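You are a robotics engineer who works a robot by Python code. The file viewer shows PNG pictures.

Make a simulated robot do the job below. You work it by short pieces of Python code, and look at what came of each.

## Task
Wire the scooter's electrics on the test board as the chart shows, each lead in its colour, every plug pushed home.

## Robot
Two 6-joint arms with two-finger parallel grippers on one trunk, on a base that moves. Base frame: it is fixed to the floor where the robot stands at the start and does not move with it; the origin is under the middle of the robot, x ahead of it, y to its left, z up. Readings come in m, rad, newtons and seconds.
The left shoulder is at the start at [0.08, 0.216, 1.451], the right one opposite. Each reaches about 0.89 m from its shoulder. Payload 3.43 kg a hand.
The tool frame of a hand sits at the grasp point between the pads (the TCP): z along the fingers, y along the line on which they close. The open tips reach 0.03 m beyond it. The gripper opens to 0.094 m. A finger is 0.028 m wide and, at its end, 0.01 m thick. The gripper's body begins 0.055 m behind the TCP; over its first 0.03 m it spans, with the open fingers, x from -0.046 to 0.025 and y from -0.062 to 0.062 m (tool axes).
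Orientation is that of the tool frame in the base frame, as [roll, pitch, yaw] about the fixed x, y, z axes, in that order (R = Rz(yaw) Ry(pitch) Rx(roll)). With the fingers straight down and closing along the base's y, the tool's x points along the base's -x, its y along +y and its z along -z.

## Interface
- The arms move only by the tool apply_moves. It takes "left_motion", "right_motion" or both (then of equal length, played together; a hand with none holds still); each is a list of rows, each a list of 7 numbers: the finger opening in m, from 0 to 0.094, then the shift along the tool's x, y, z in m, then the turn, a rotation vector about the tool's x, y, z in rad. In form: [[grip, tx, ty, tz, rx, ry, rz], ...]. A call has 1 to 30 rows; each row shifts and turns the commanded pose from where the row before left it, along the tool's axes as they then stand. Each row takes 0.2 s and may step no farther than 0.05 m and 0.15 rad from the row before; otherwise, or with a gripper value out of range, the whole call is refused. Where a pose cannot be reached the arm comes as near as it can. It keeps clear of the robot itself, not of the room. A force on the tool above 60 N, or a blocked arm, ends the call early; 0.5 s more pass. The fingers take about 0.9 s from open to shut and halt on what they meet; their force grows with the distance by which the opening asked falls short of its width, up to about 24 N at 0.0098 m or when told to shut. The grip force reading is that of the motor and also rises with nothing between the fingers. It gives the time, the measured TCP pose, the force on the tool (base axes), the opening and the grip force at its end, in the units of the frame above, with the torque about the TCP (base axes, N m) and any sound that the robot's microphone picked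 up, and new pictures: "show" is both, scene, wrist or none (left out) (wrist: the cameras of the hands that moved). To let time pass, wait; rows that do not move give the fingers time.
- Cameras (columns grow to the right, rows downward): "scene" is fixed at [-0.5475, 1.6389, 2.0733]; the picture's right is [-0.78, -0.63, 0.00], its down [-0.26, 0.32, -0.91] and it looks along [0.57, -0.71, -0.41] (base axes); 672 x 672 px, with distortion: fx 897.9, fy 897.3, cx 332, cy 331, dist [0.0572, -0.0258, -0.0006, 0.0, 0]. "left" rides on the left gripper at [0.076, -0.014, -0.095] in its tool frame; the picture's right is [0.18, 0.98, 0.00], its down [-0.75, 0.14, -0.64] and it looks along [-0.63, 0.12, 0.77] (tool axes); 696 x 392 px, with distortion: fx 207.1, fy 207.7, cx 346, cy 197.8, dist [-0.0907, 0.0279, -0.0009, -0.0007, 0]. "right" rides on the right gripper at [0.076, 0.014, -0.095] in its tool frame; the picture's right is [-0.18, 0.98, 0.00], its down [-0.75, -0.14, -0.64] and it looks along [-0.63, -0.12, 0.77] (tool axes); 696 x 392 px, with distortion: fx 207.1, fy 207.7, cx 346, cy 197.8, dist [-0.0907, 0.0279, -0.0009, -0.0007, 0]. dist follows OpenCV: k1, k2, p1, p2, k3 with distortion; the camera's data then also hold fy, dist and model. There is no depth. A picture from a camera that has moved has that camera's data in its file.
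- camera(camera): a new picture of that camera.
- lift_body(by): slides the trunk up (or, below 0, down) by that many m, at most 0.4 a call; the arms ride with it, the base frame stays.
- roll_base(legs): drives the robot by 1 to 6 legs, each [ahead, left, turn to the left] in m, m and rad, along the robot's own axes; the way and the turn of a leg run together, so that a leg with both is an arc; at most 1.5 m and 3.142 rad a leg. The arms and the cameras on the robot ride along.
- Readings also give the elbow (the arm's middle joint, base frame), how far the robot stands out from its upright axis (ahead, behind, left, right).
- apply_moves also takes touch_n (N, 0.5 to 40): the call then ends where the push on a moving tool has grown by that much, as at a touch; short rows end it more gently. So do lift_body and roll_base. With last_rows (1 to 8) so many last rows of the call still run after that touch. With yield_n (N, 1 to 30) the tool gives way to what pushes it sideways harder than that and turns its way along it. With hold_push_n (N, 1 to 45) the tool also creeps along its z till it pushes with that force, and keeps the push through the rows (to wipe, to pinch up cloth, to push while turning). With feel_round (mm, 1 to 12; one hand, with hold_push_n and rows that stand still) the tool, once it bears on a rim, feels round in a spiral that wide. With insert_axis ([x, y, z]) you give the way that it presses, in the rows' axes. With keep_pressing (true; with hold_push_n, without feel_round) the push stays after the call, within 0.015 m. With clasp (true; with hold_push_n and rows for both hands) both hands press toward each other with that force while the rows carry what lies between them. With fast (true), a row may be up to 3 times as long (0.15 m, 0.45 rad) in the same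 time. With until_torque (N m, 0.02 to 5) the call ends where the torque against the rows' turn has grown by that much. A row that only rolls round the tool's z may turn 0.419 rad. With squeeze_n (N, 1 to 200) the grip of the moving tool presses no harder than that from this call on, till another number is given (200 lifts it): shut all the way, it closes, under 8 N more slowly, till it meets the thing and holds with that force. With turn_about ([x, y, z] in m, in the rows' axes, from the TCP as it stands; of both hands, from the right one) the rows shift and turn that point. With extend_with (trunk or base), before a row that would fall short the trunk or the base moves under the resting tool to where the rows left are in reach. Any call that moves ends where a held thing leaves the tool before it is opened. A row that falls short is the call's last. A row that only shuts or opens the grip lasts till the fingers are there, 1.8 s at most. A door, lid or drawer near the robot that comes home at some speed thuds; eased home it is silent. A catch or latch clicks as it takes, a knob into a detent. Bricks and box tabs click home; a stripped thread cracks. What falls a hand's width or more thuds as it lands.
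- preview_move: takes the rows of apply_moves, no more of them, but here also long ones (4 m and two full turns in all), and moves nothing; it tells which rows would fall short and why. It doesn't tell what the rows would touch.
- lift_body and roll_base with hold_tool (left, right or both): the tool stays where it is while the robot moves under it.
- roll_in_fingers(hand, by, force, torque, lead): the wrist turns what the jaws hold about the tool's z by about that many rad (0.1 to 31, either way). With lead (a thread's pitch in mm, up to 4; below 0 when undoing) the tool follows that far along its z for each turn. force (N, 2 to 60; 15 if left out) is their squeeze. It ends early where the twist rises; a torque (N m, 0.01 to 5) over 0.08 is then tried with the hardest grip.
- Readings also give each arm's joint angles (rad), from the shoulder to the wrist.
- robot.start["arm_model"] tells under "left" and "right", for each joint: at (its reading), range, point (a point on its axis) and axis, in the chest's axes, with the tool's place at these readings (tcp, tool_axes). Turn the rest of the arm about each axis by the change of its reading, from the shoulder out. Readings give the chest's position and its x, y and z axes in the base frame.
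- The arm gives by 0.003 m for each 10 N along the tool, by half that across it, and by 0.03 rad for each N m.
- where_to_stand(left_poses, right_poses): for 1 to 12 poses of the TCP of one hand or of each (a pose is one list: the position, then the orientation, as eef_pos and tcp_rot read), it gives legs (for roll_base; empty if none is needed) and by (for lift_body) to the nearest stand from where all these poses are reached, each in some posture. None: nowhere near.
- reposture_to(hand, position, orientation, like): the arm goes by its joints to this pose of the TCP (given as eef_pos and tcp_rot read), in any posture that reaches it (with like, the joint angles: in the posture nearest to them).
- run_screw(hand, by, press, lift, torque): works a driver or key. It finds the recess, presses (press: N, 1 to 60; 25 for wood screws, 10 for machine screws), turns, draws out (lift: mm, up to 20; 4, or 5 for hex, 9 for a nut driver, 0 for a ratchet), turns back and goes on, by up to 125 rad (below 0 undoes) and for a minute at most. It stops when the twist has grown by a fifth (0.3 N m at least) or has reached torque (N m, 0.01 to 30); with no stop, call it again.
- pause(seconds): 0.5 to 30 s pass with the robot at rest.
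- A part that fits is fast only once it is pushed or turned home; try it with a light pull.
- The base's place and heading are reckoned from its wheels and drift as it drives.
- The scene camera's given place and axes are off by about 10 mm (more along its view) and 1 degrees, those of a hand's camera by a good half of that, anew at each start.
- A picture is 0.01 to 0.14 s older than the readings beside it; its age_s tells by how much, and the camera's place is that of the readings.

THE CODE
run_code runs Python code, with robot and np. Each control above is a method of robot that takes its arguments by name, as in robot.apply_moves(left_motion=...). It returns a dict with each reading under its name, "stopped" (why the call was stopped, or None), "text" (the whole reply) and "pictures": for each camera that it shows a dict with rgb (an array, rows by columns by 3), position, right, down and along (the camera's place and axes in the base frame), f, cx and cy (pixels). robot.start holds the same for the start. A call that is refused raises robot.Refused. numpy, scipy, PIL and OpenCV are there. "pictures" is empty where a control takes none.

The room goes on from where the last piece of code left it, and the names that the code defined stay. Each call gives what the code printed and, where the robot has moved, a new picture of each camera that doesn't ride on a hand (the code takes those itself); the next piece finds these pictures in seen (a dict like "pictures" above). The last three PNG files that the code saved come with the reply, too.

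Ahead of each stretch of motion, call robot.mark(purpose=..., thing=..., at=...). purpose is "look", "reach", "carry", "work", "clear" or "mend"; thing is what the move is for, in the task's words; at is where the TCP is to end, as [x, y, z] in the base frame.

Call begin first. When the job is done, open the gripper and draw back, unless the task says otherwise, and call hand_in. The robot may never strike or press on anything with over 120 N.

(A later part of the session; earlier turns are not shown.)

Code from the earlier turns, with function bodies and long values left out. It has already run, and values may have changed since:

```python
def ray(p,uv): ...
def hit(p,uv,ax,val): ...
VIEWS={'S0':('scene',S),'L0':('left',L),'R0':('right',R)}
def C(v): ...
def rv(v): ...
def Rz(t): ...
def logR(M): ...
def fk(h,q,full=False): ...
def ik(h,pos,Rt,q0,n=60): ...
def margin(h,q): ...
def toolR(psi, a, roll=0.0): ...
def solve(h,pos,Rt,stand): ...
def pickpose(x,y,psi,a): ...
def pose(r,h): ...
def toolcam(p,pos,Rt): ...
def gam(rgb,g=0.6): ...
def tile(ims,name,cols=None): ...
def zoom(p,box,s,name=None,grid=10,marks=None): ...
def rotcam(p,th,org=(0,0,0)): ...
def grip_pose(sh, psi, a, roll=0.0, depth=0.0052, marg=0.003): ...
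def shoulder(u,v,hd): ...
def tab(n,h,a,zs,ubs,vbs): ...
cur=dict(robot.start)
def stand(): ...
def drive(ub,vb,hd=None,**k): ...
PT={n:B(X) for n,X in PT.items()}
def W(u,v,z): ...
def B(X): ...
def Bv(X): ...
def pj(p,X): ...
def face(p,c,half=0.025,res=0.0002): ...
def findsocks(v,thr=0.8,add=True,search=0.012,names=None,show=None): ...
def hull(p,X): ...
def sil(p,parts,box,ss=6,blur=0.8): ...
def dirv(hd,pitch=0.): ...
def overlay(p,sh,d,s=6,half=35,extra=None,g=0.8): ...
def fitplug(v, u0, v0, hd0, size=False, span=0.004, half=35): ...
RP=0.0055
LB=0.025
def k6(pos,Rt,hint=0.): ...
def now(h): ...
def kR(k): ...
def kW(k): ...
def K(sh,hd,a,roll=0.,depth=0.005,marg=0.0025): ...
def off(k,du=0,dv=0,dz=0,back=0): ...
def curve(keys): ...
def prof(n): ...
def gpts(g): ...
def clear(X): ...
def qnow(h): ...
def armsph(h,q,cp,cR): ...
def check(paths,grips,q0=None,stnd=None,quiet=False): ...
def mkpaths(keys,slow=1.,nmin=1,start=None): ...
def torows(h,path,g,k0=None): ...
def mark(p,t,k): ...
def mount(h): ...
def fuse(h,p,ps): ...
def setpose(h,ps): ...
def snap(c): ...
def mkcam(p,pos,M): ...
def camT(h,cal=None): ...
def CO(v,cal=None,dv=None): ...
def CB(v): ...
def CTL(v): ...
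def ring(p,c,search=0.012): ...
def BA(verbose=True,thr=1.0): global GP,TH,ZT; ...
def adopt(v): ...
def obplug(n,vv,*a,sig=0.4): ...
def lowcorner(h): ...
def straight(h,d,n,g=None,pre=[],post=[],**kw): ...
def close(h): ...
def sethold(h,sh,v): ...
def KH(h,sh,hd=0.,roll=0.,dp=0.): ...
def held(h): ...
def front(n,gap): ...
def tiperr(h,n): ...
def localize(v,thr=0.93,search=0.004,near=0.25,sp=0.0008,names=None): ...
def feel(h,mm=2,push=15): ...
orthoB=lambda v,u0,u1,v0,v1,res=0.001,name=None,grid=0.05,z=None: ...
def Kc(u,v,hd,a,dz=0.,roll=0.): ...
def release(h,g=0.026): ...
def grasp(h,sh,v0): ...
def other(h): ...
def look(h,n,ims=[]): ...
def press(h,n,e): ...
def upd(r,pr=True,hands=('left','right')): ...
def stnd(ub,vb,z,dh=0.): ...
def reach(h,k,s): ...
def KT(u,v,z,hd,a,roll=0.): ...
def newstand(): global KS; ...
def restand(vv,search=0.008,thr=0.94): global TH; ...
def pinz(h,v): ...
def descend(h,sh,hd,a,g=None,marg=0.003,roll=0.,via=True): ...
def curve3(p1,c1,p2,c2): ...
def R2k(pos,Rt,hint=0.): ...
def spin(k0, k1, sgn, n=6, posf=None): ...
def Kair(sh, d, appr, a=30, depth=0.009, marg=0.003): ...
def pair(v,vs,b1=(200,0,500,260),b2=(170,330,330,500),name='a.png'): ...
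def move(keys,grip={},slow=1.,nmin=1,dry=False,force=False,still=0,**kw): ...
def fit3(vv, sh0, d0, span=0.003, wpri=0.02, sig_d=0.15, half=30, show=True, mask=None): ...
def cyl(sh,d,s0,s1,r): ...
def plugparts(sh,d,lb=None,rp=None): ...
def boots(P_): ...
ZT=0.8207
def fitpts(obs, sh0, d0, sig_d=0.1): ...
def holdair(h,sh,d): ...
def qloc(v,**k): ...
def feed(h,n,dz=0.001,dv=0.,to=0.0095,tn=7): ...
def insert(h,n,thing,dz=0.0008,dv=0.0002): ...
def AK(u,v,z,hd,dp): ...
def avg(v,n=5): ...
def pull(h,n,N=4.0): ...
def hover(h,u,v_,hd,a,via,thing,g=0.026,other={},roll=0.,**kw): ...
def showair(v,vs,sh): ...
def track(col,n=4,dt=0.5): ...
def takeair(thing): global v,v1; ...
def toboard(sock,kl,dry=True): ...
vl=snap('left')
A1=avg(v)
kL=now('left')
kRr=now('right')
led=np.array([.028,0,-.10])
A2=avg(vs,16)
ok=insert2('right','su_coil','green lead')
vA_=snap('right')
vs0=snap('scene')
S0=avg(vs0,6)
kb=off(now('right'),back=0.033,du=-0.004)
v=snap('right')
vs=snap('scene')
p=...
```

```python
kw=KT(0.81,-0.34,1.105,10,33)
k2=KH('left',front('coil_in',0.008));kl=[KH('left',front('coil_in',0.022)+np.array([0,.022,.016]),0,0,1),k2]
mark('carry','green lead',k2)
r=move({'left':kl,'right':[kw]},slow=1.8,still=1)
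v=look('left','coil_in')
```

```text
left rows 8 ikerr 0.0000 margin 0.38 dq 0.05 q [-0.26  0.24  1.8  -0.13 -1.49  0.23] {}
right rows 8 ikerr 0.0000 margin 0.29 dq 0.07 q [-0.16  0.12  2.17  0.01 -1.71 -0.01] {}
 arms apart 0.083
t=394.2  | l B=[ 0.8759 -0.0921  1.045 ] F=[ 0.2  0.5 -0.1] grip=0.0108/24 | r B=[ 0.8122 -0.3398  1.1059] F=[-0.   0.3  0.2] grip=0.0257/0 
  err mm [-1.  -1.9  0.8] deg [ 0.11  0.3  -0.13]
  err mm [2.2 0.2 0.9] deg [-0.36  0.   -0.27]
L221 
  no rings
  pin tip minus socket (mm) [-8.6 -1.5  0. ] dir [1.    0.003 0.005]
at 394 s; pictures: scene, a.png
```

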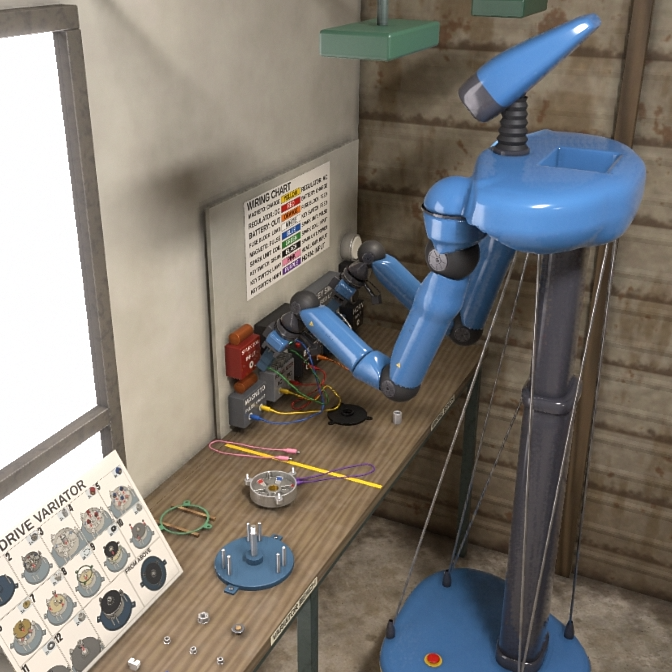

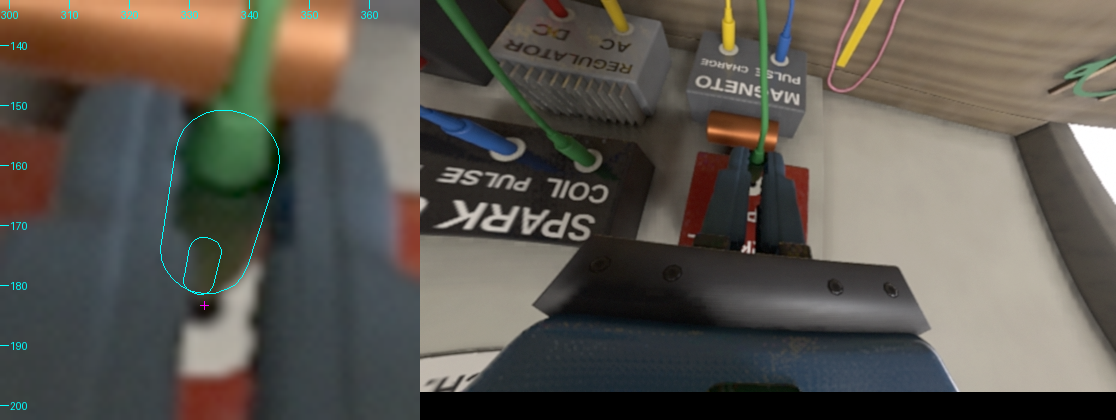

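```python
ok=insert2('left','coil_in','green lead',dz=0.0007,dv=0.0);print(ok)
```

```text
pin tip minus socket (mm) [-8.6 -1.5  0. ] dir [1.    0.003 0.005]
t=396.9 stopped in row 11 (left hand): the force on the tool changed by as much as was asked; the  | l B=[ 0.8879 -0.0893  1.0465] F=[-3.2  0.4  1. ] grip=0.0108/24 
  pin tip minus socket (mm) [3.2 0.4 1.7] dir [ 1.    -0.003 -0.008]
t=398.6  | l B=[ 0.895  -0.0888  1.0465] F=[-15.7  -2.4  -1.3] grip=0.0108/24 ['heard: snap']
  pin tip minus socket (mm) [9.6 0.7 1.2] dir [ 1.    -0.005 -0.018]
  travel past the catch 6.4 mm
t=399.9  | l B=[ 0.8941 -0.0895  1.0459] F=[ 4.5  0.2 -0.5] grip=0.0108/24 
  pin tip minus socket (mm) [ 9.5 -0.1  0.9] dir [ 1.    -0.003  0.004]
  mean pull [ 5.2 -0.4 -1.8]
  HOLDS
L225 
  no rings
  pin tip minus socket (mm) [ 9.5 -0.1  0.9] dir [ 1.    -0.003  0.004]
True
at 400 s; pictures: scene, a.png
```

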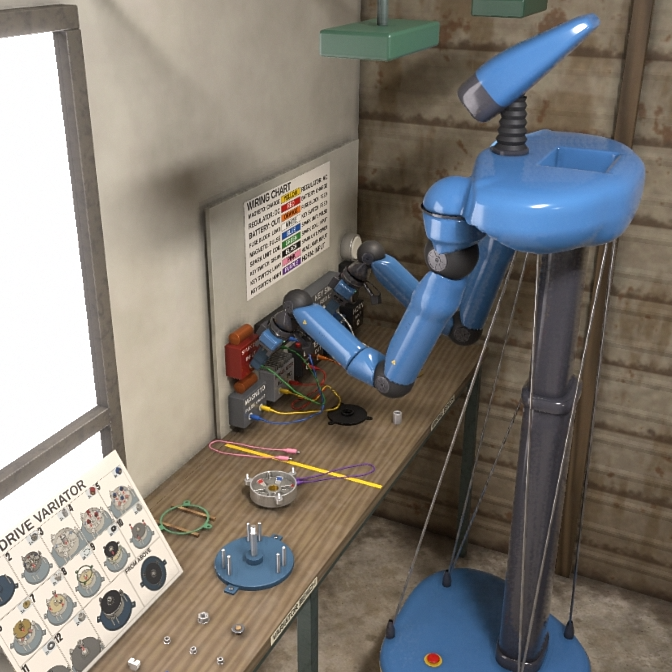

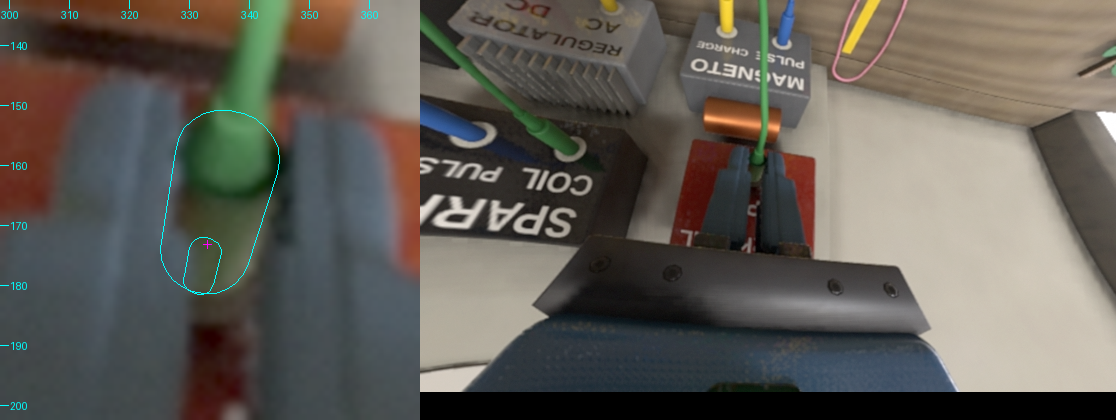

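```python
k0=now('left');kb=off(k0,back=0.03,du=-0.004);kw=KT(0.815,-0.07,1.105,8,31)
mark('clear','green lead',kw);release('left',0.026)
r=move({'left':[kb,kw]},slow=1.2)
vl=snap('left');zoom(gam(VIEWS[vl][1]['rgb'],.8),(0,0,696,392),2,'a.png',grid=0)
vs=snap('scene');A2=avg(vs,10);zoom(gam(A2,.8),(280,450,385,495),14,'b.png',grid=5)
for nm,ps in dict(up=[(298,479.8),(310,477.5),(328,472),(345,467),(363,463.3)],lo=[(298,482.7),(310,481),(328,478.5),(345,477),(362,475),(374,468)]).items():
    print(nm,[hit(CB(vs),p,2,ZT+.003)[:2].round(3).tolist() for p in ps])
```

```text
t=401.7  | l B=[ 0.894  -0.0898  1.0462] F=[ 0.6  0.2 -0.2] grip=0.0267/0 
left rows 5 ikerr 0.0000 margin 0.23 dq 0.11 q [-0.28  0.18  2.1  -0.21 -1.78  0.32] {('fing', 'upbox'): (0.0106, 0)}
 arms apart 0.144
t=403.1  | l B=[ 0.8119 -0.0693  1.1042] F=[-0.  -0.2 -0.1] grip=0.0267/0 
  err mm [-3.1  0.7 -0.8] deg [-0.28  0.23  0.13]
up [[0.697, 0.079], [0.675, 0.057], [0.646, 0.015], [0.617, -0.025], [0.583, -0.061]]
lo [[0.691, 0.09], [0.668, 0.071], [0.633, 0.041], [0.598, 0.016], [0.564, -0.01], [0.549, -0.053]]
at 403 s; pictures: scene, a.png, b.png
```

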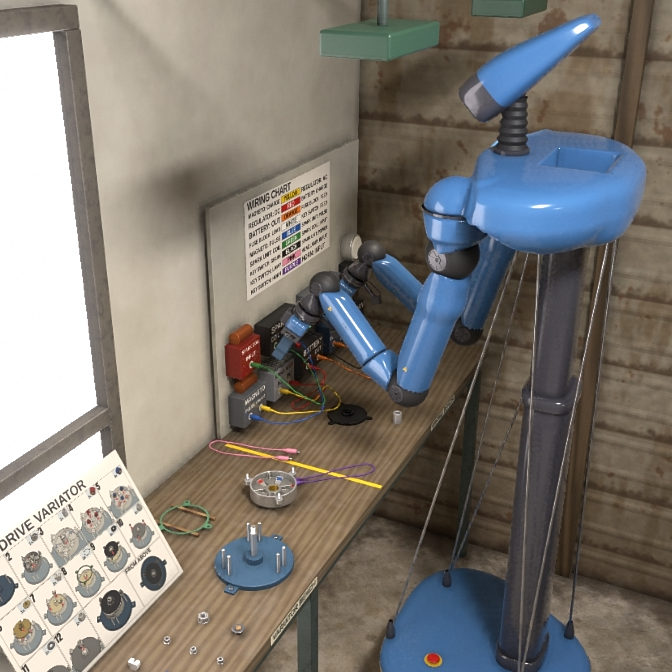

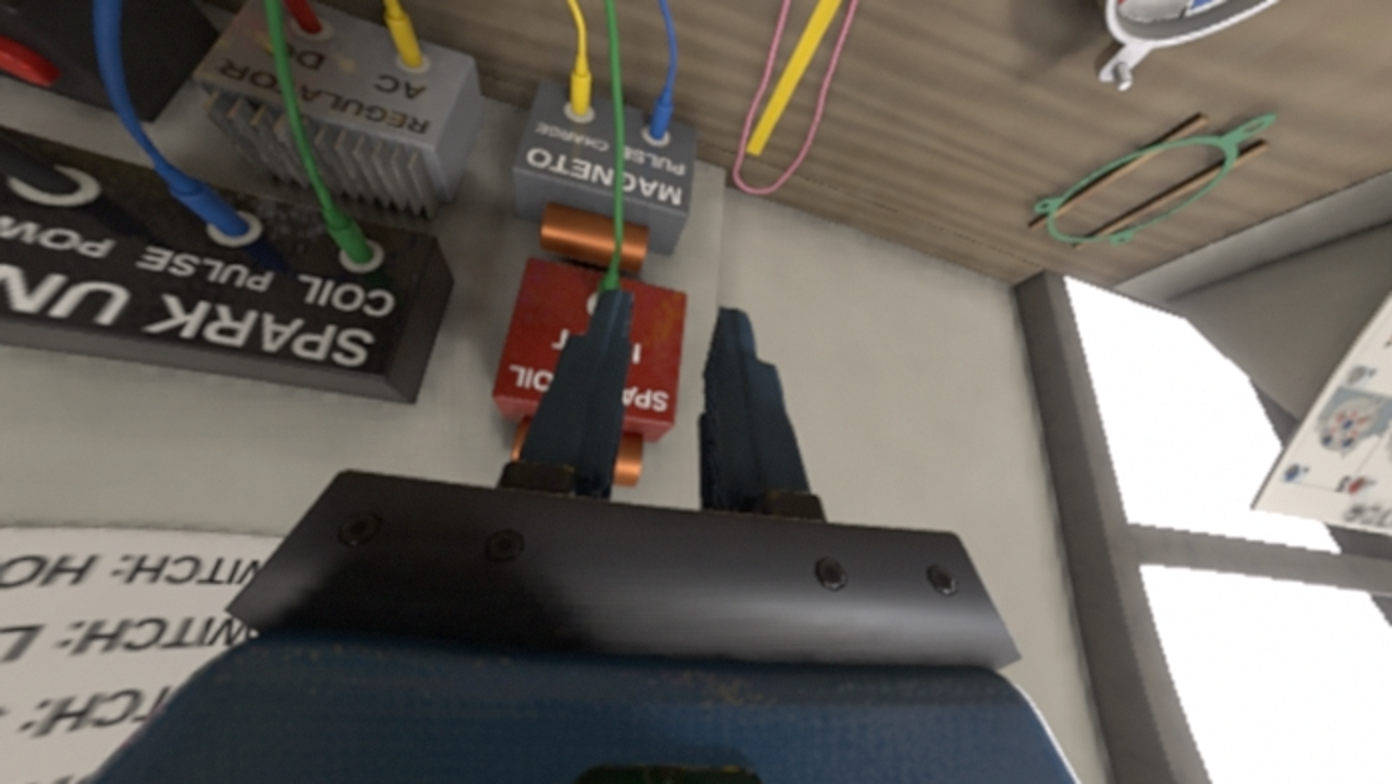

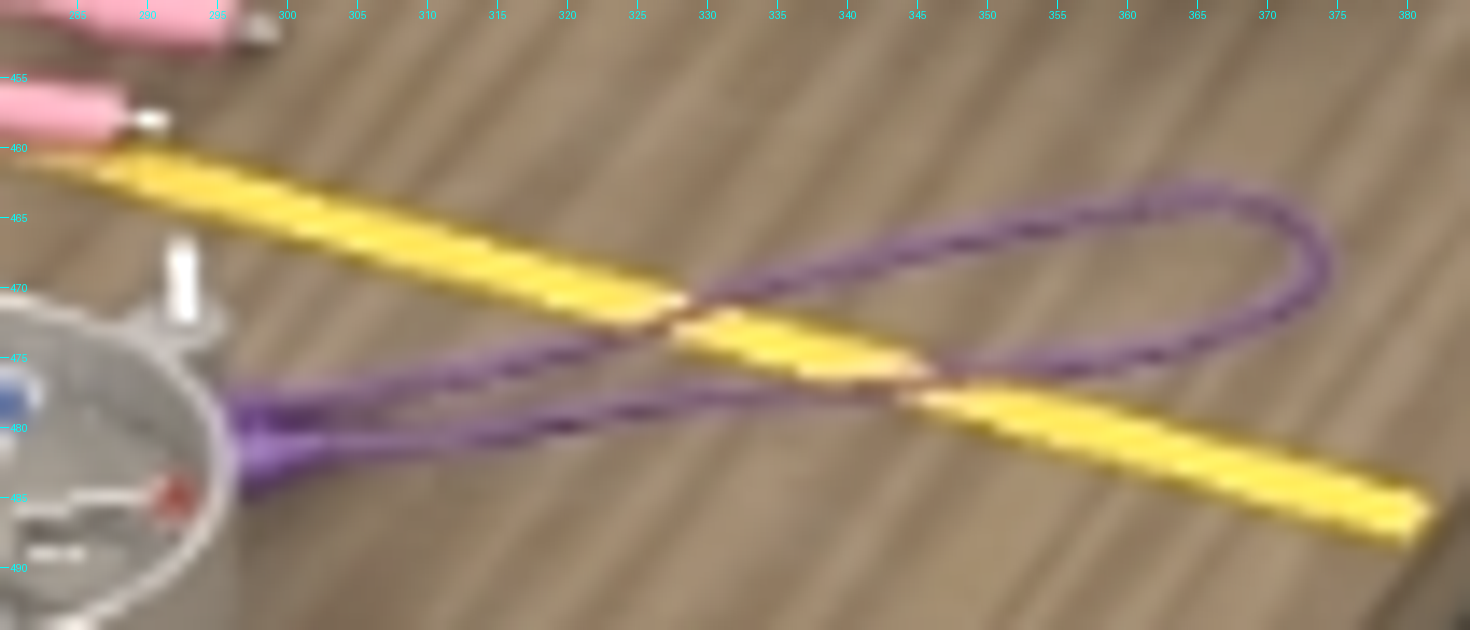

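```python
cb=B(cur['chest position']);print(cb)
def emu(h,keys,ub,vb_,z=None):
    sft=np.r_[cb[0]-ub,cb[1]-vb_,0 if z is None else cb[2]-z,0,0,0]
    ks=[np.array(k)+sft for k in keys];P=mkpaths({h:ks})[h];n=len(P);sub=np.unique(np.linspace(0,n-1,min(n,30)).round().astype(int))
    tx=robot.preview_move(**{h+'_motion':torows(h,[P[i] for i in sub],0.026)})['text']
    return 'ok' if 'every row is in reach' in tx else tx[:170]
sh2=np.array([.775,.004,ZT+RP])+dirv(np.pi)*LB/2
for ub,vb_ in((.30,-.45),(.32,-.45),(.32,-.48),(.33,-.5)):
    S=stnd(ub,vb_,1.45);print(ub,vb_,'pk2',[[reach('left',K(sh2,180,a,marg=.004),stnd(ub,vb_,z)) for a in(22,25)] for z in(1.40,1.43,1.45)])
    print('   L ks_horn',reach('left',K(PT['ks_horn'],0,30),S),emu('left',[K(PT['ks_horn'],0,30)],ub,vb_),'| ks_lamp',reach('left',K(PT['ks_lamp'],0,23),S))
    print('   R horn',reach('right',K(PT['horn_in'],0,30),S),emu('right',[K(PT['horn_in'],0,30)],ub,vb_),'| lamp',reach('right',K(PT['lamp_in'],0,30),S))
    print('   L purple',reach('left',Kc(.648,.018,52,30),S),reach('left',Kc(.68,-.03,45,30),S))
```

```text
[ 0.2793 -0.2005  1.4504]
0.3 -0.45 pk2 [['0.21', '0.22'], ['0.30', '0.28'], ['0.28', ' -- ']]
   L ks_horn 0.60 left hand would fall short: row 6, 7, 8, 9, 10 (row 6: the arm would meet the other arm; short by 0.019 m and 0.0 rad; the last pose is in reach with the trunk moved by - | ks_lamp 0.46
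   R horn 0.92 ok | lamp 0.46
   L purple 0.82 0.81
0.32 -0.45 pk2 [['0.16', '0.16'], ['0.28', '0.29'], ['0.31', '0.29']]
   L ks_horn 0.56 left hand would fall short: row 6, 7, 8, 9, 10 (row 6: the arm would meet the other arm; short by 0.017 m and 0.0 rad; the last pose is in reach with the trunk moved by - | ks_lamp 0.42
   R horn 0.90 ok | lamp 0.44
   L purple 0.79 0.78
0.32 -0.48 pk2 [['0.21', '0.22'], ['0.34', '0.35'], ['0.35', '0.18']]
   L ks_horn 0.52 left hand would fall short: row 6, 7, 8, 9 (row 6: the arm would meet the other arm; short by 0.022 m and 0.017 rad; the last pose is in reach with the trunk moved by -0. | ks_lamp 0.40
   R horn 0.90 ok | lamp 0.44
   L purple 0.84 0.81
0.33 -0.5 pk2 [['0.23', '0.23'], ['0.36', '0.38'], ['0.38', ' -- ']]
   L ks_horn 0.49 left hand would fall short: row 6, 7, 8, 9 (row 6: the arm would meet the other arm; short by 0.006 m and 0.0 rad; no clear posture reaches the last pose from here; it do | ks_lamp 0.36
   R horn 0.90 ok | lamp 0.44
   L purple 0.86 0.83
at 403 s; pictures: scene
```

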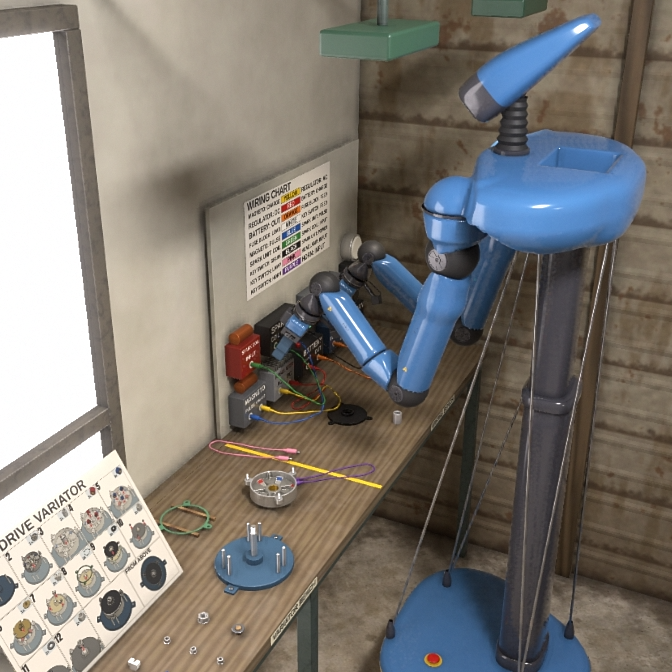

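```python
mark('reach','purple lead',off(now('left'),du=0.03,dv=-0.27))
drive(0.312,-0.47);newstand()
vl=snap('left');vr=snap('right');restand([vl,vr],search=0.016,thr=0.93)
vl=snap('left');vr=snap('right');restand([vl,vr],search=0.005,thr=0.93)
print(B(cur['chest position']),now('left'),now('right'))
zoom(gam(VIEWS[vr][1]['rgb'],.8),(0,0,696,392),2,'b.png',grid=0,marks=[pj(CB(vr),PT[n]) for n in('ks_lamp','ks_horn','lamp_in','horn_in','ks_feed','ks_spark','fuse_load')])
```

```text
leg [ 0.0364 -0.268 ] 0.0
t=405.6  | l B=[ 0.8527 -0.342   1.1053] F=[-0.3  0.8  0.7] grip=0.0267/0 | r B=[ 0.8482 -0.6118  1.1058] F=[-0.5 -0.7  0.4] grip=0.0257/0 
[0.4193, -0.401, 0.209] [0.4196, -0.401, 1.4505]
L228 
R229 ks_horn [-1.5  0.7] 0.97; lamp_in [-0.5  0.7] 0.97; horn_in [-0.1  1.9] 0.96
restand [ 0.0003  0.0015 -0.0015] cost 0.3 3
L230 
R231 ks_horn [ 0.1 -0.1] 0.97; lamp_in [-0.1 -0.1] 0.97; horn_in [0.3 0.1] 0.96
restand [ 0.0004 -0.0002 -0.0002] cost 0.2 3
[ 0.3167 -0.4699  1.4505] [ 0.8521 -0.341   1.1045  0.1303  0.544   0.0053] [ 0.8474 -0.61    1.1049  0.1652  0.5745 -0.0034]
at 406 s; pictures: scene, b.png
```

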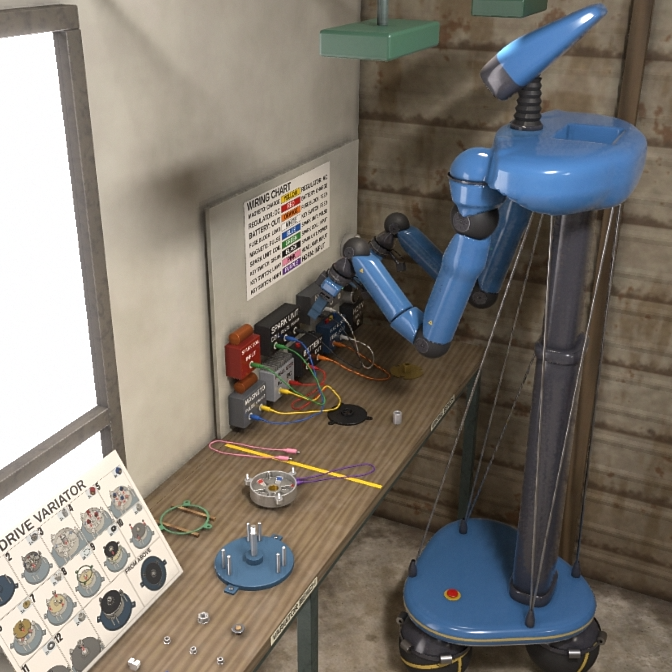

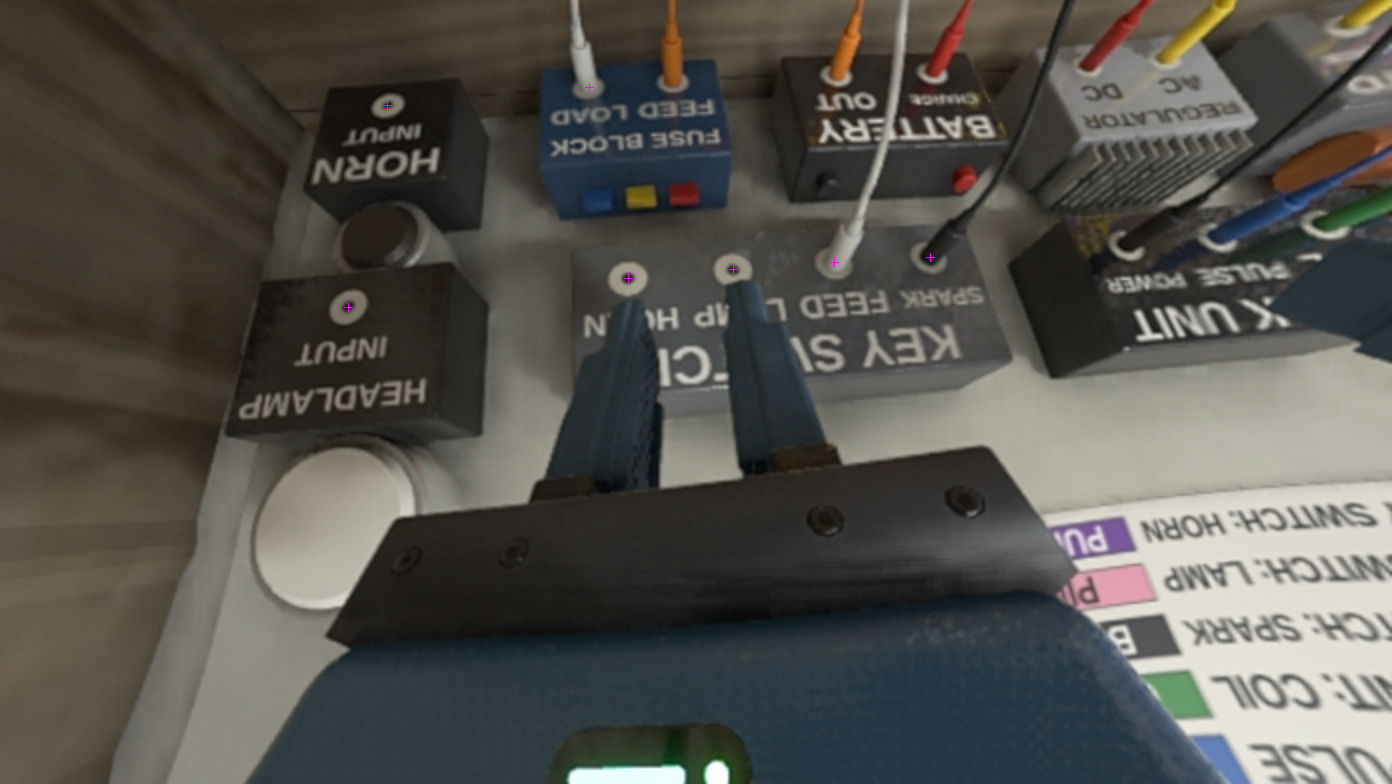

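```python
kh=Kc(.648,.018,52,18,dz=0.035)
mark('mend','purple lead',Kc(.648,.018,52,18))
r=move({'left':[KT(.76,-.19,1.09,24,27),KT(.67,-.03,.99,44,21),kh]},{'left':0.018},still=1)
v=snap('left');zoom(gam(avg(v),.8),(0,0,696,392),2,'a.png',grid=50)
orthoB(v,.60,.76,-.04,.14,res=0.0002,name='b.png',grid=0.02)
```

```text
left rows 15 ikerr 0.0000 margin 0.16 dq 0.11 q [ 0.81 -0.13  1.8  -0.03 -1.36  0.1 ] {}
 arms apart 0.164
t=408.9  | l B=[0.6476 0.0225 0.8868] F=[-0.7 -0.8  0.2] grip=0.0176/0 
  err mm [-2.6  1.7 -1.6] deg [ 0.06 -0.24 -0.03]
at 409 s; pictures: scene, a.png, b.png
```

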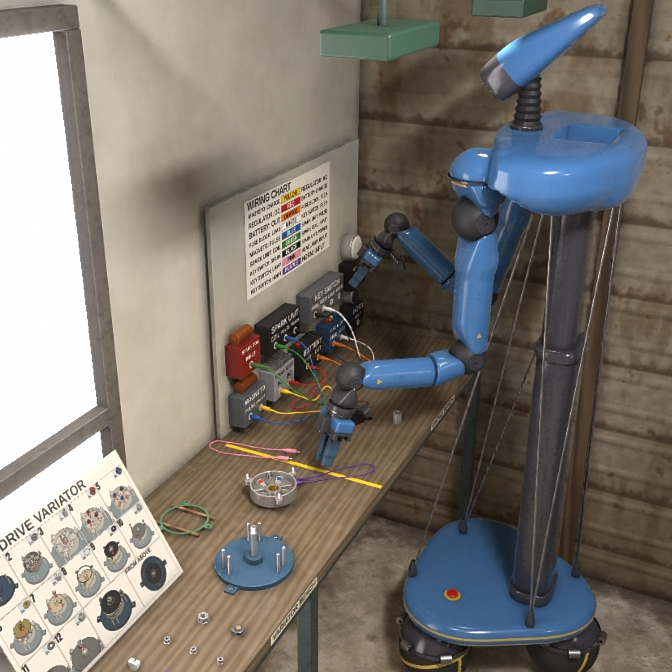

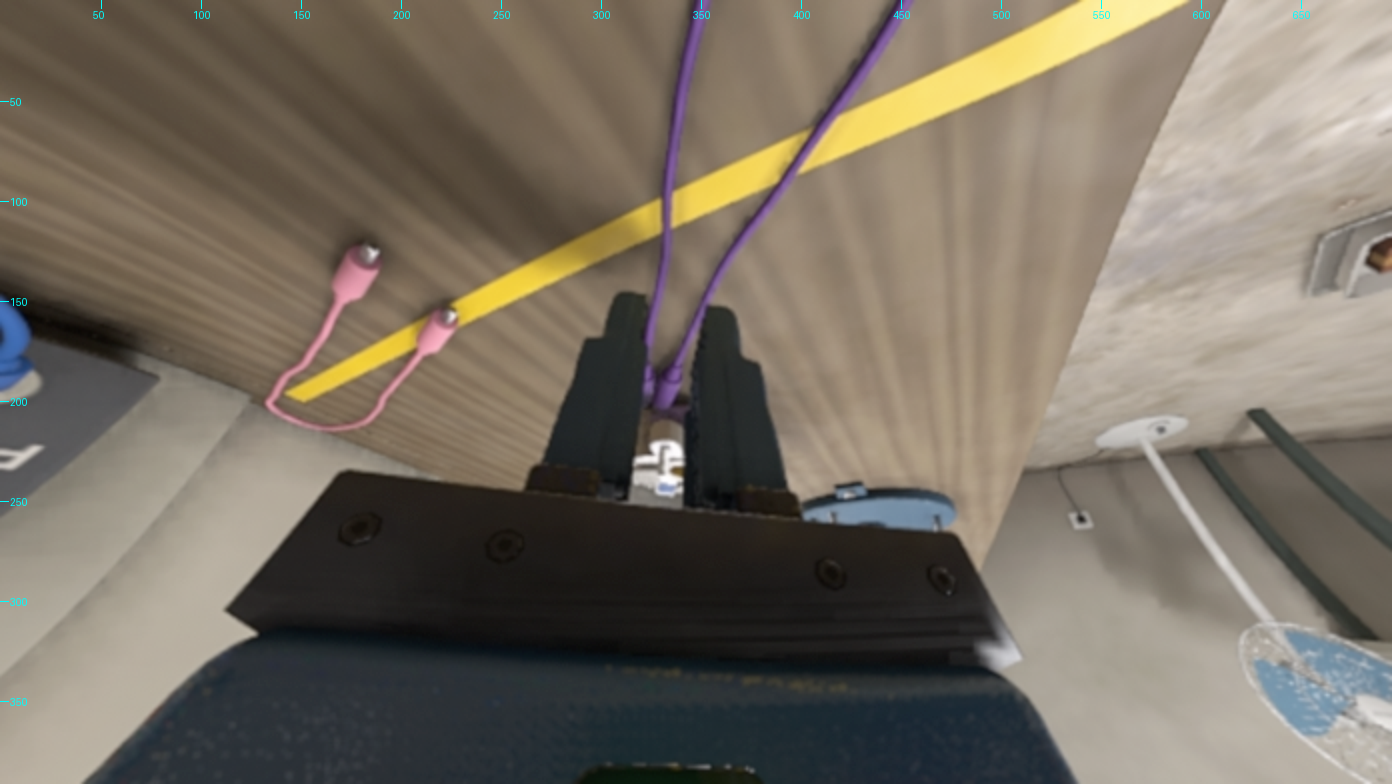

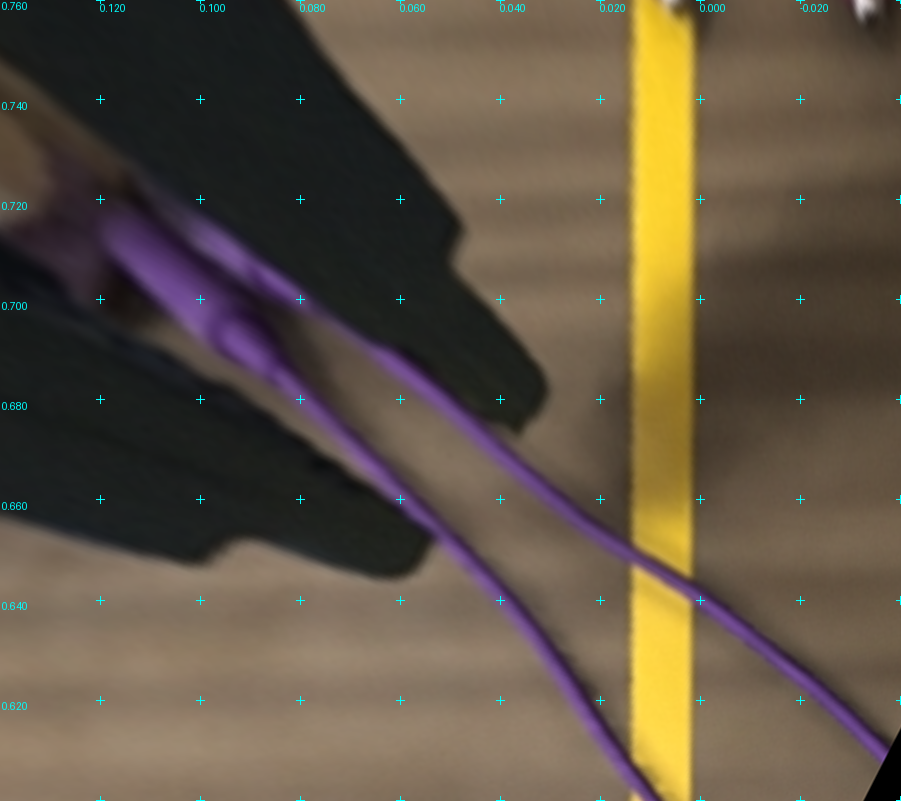

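```python
A1=avg(v).astype('f4');pts=[]
for y in(112,118,124,130,136):
    row=A1[y,322:344];w_=np.clip(row[:,2]-row[:,1],0,None);w_=np.clip(w_-w_.max()*.4,0,None);x=322+(w_*np.arange(22)).sum()/w_.sum();pts.append(hit(CB(v),(x,y),2,ZT+.003))
pts=np.array(pts);print(pts.round(4));dd=pts[-1]-pts[0];hd=np.degrees(np.arctan2(dd[1],dd[0]));print(hd)
P=pts[1]*.5+pts[2]*.5
kg=Kc(P[0],P[1],hd,18)
mark('mend','purple lead',kg)
move({'left':[off(kg,dz=.012),off(kg,dz=.002)]},slow=1.5,nmin=3)
r=straight('left',[0,0,-0.0065],7,touch_n=2.5);v=snap('left');print(lowcorner('left'))
zoom(gam(avg(v),.7),(290,100,390,200),8,'a.png',grid=10)
```

```text
[[0.6479 0.0117 0.8237]
 [0.6503 0.016  0.8237]
 [0.6532 0.0204 0.8237]
 [0.6565 0.0249 0.8237]
 [0.6605 0.0295 0.8237]]
54.86175632363565
left rows 3 ikerr 0.0000 margin 0.67 dq 0.05 q [ 0.79 -0.12  1.69 -0.06 -1.26  0.18] {('fing', 'table'): (0.002, 2)}
 arms apart 0.301
t=409.8  | l B=[0.654  0.0204 0.8571] F=[-0.3 -0.5 -0.5] grip=0.0176/0 
  err mm [ 0.2 -0.7  1.7] deg [ 0.1  -0.07  0.09]
t=411.6 stopped in row 7 (left hand): the force on the tool changed by as much as was asked; the c | l B=[0.6553 0.0198 0.8538] F=[ 0.2 -0.6  1.5] grip=0.0175/0 
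[0.6527 0.0168 0.8206]
at 412 s; pictures: scene, a.png
```

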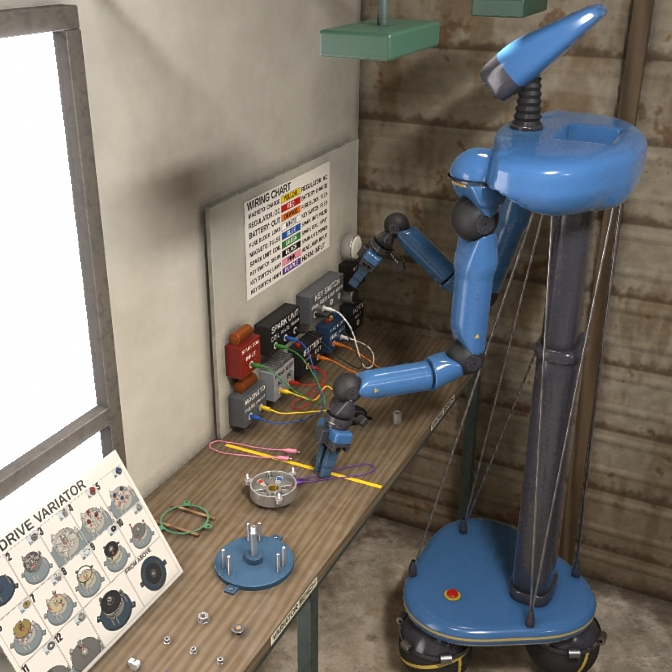

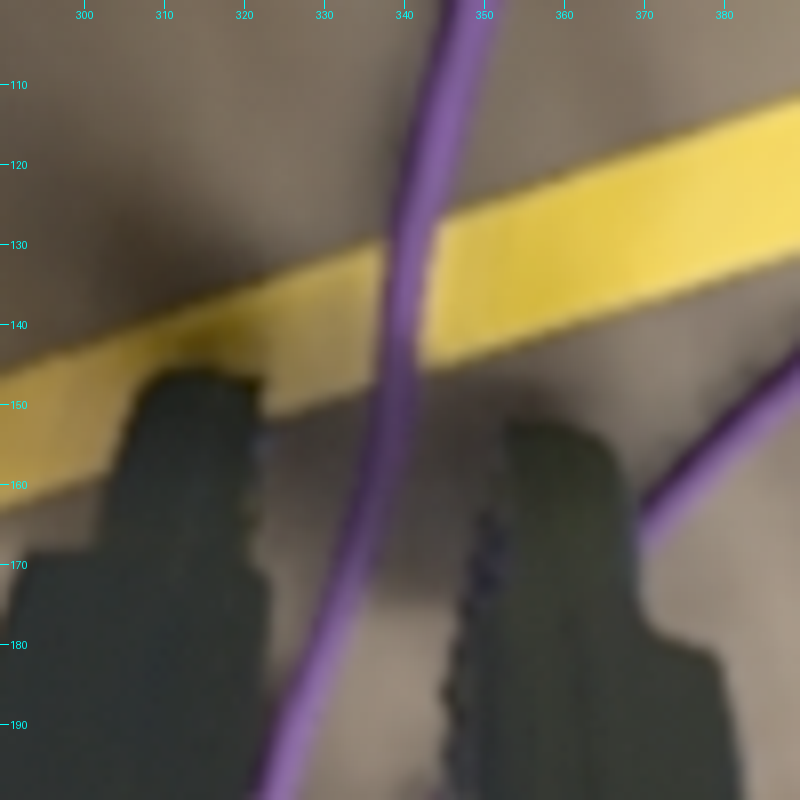

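```python
close('left');g=cur['left_grip_width']
if g>0.0012:
    k0=now('left');d=dirv(k0[3])
    ks=[off(k0,du=-0.022*d[0],dv=-0.022*d[1],dz=0.003),off(k0,du=-0.014,dv=-0.055,dz=0.004),off(k0,du=-0.008,dv=-0.088,dz=0.002)]
    mark('mend','purple lead',ks[-1]);r=move({'left':ks},slow=2.2,still=1)
v=snap('left');vs=snap('scene');pair(v,vs,b1=(230,60,450,280),b2=(260,420,400,510))
```

```text
t=412.4  | l B=[0.6554 0.0196 0.8537] F=[-0.1  0.2  1. ] grip=0.0020/23 
left rows 7 ikerr 0.0000 margin 0.73 dq 0.06 q [ 0.55 -0.28  1.83 -0.13 -1.27  0.43] {('fing', 'table'): (0.0015, 0)}
 arms apart 0.284
t=414.3  | l B=[ 0.6475 -0.0676  0.8549] F=[ 0.3 -0.2 -0.8] grip=0.0018/24 
  err mm [ 0.1  0.8 -0.8] deg [0. 0. 0.]
at 415 s; pictures: scene, a.png
```

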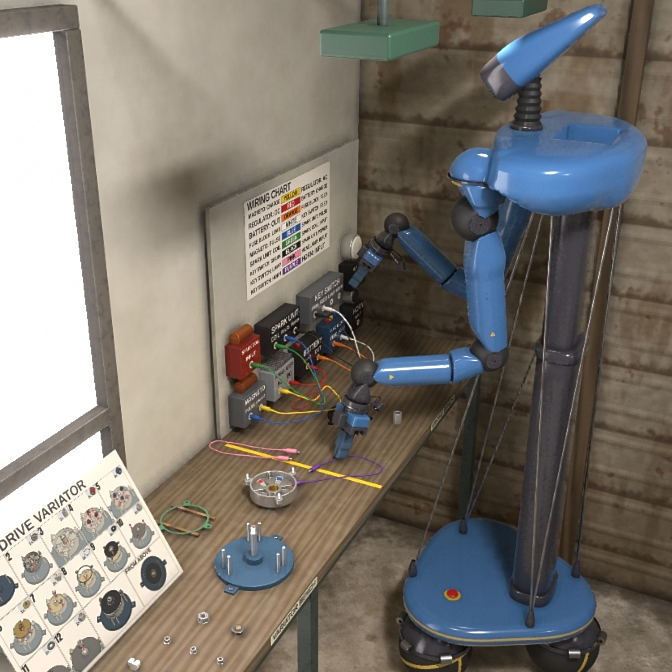

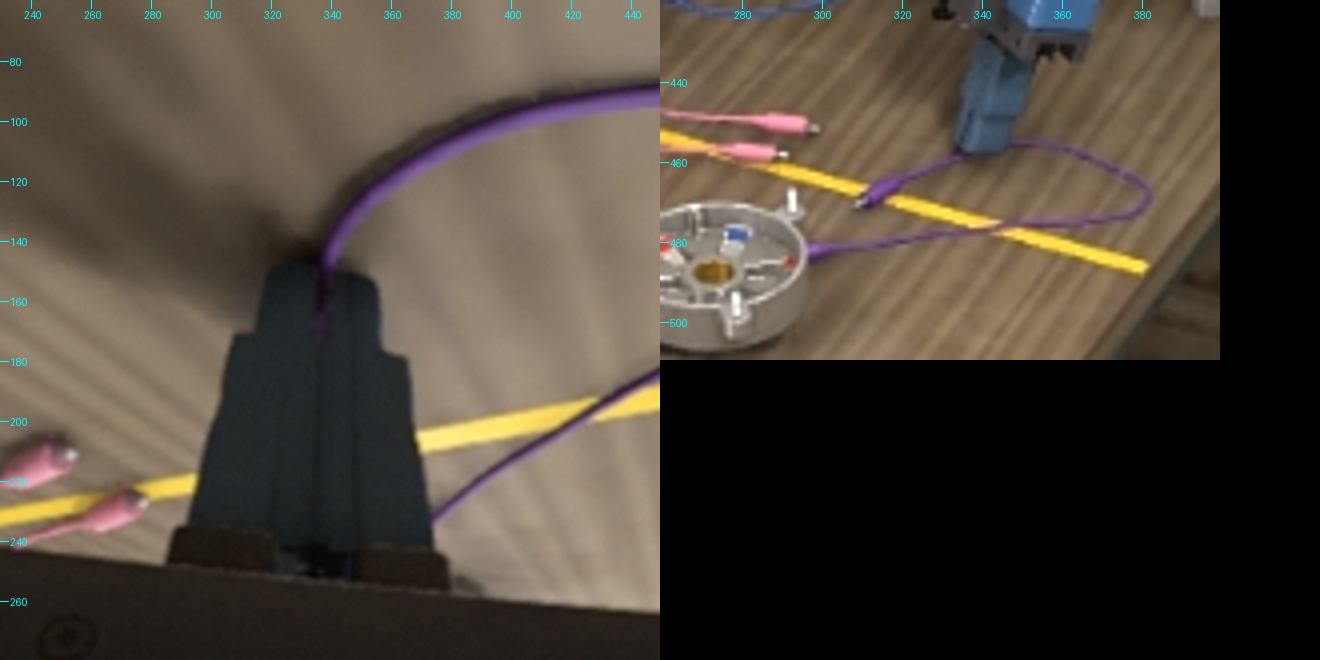

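```python
release('left',0.026)
vs=snap('scene');A2=avg(vs,8);zoom(gam(A2,.8),(295,445,355,490),20,'a.png',grid=5)
v=snap('left');zoom(gam(avg(v),.7),(260,100,420,260),5,'b.png',grid=20)
```

```text
t=415.8  | l B=[ 0.6479 -0.0674  0.8547] F=[ 0.6  1.1 -0.9] grip=0.0260/0
at 416 s; pictures: scene, a.png, b.png
```

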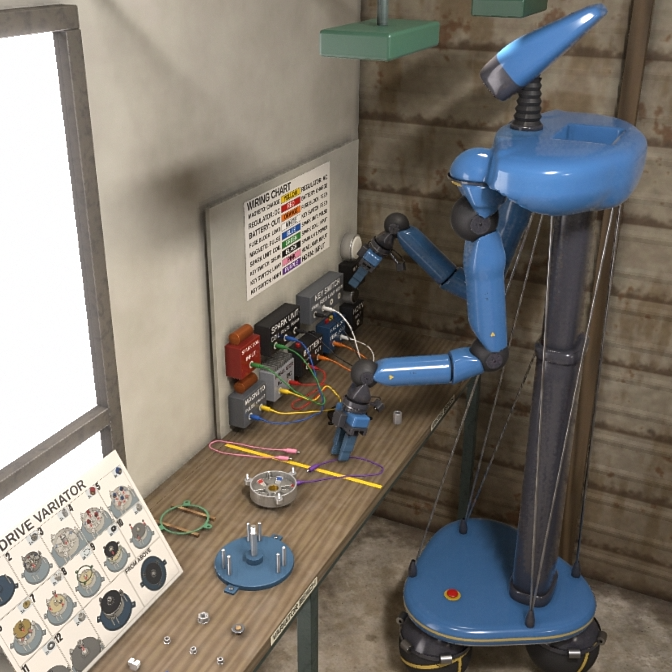

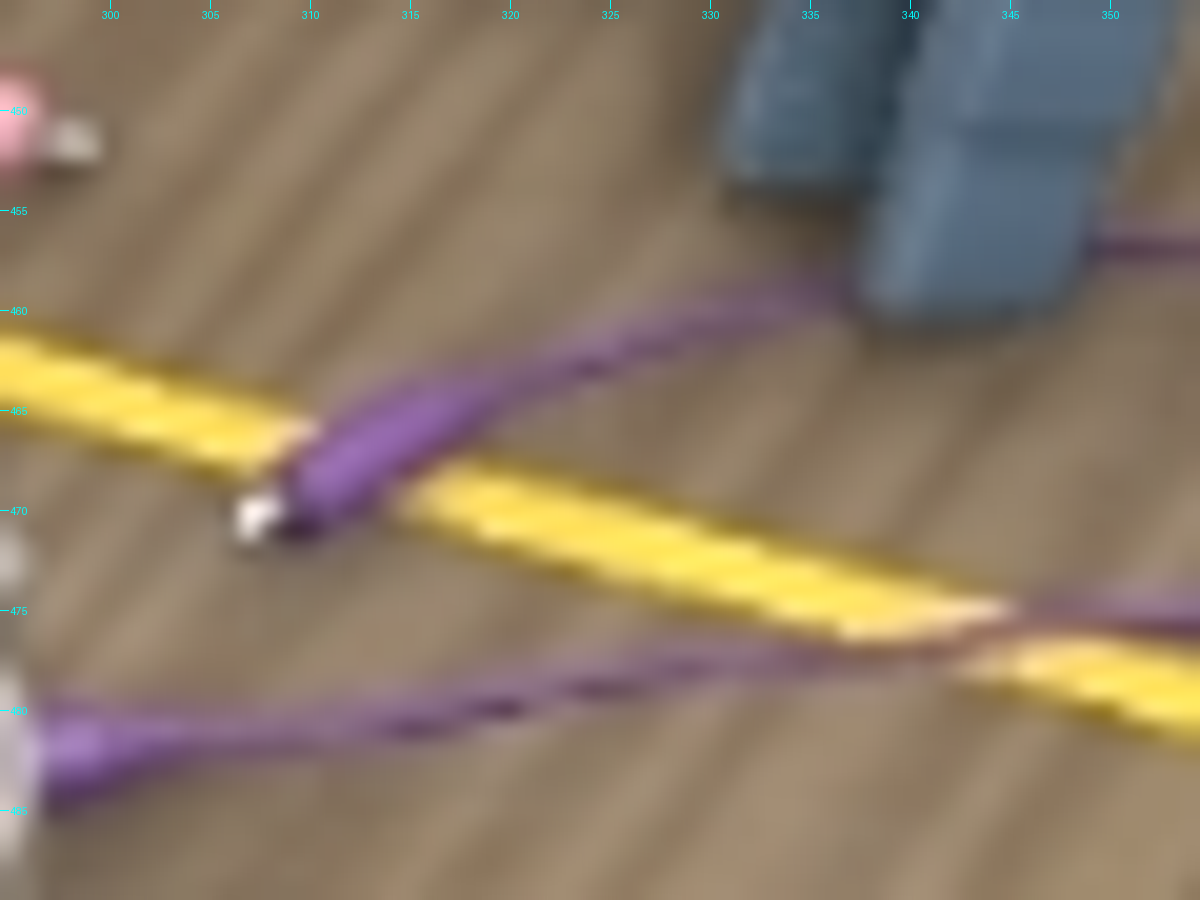

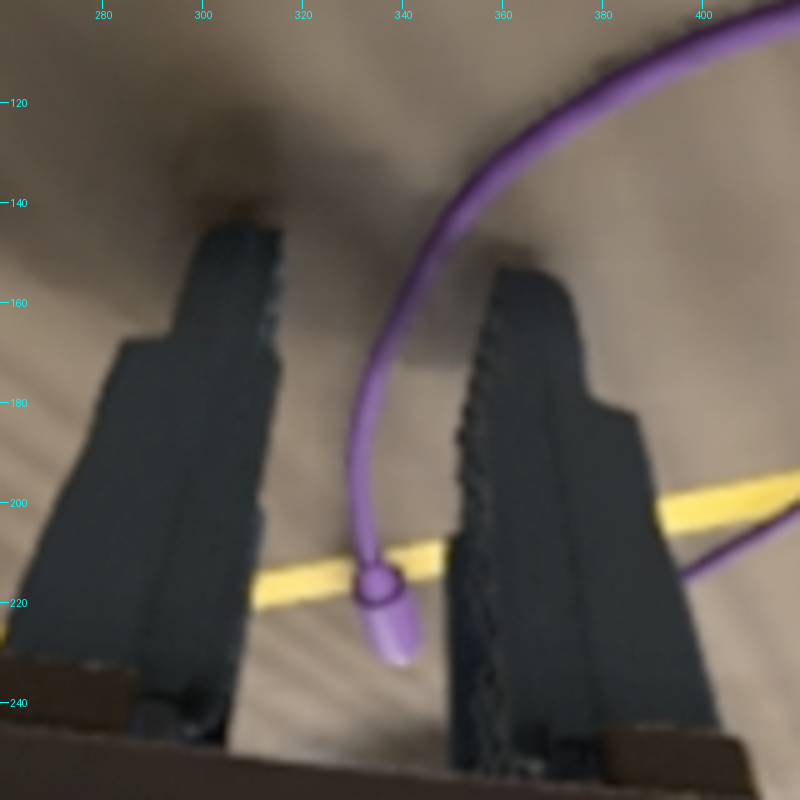

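```python
p0,p1=hit(CB(vs),(315.3,465.7),2,ZT+RP),hit(CB(vs),(309.5,469.3),2,ZT+RP);c=(p0+p1)/2;hd=np.degrees(np.arctan2(*(p1-p0)[1::-1]));print(c,hd)
sA,hA,_=fitplug(v,c[0],c[1],hd);hd=(hd+np.degrees(hA))/2;c=(c+sA-dirv(hA)*LB/2)/2
k0=now('left')
s1,h1,v=hover('left',c[0],c[1],hd,30,[off(k0,du=.004,dv=.008,dz=.018)],'purple lead',slow=1.3)
```

```text
[0.6883 0.0174 0.8262] 75.02140964523595
L237 centre [0.6888 0.0134] hd 70.5 sh [0.6929 0.0252 0.8262] cost 0.130 []
left rows 7 ikerr 0.0000 margin 0.67 dq 0.10 q [ 0.53 -0.17  1.8  -0.37 -1.25  0.79] {('fing', 'table'): (0.0115, 0)}
 arms apart 0.287
t=417.7  | l B=[ 0.6802 -0.0049  0.8929] F=[-0.8  0.6  0.2] grip=0.0260/0 
  err mm [-1.6  1.4  0.6] deg [-0.22  0.2  -0.33]
L238 centre [0.6899 0.0197] hd 71.8 sh [0.6938 0.0316 0.8262] cost 0.067 []
at 418 s; pictures: scene, a.png
```

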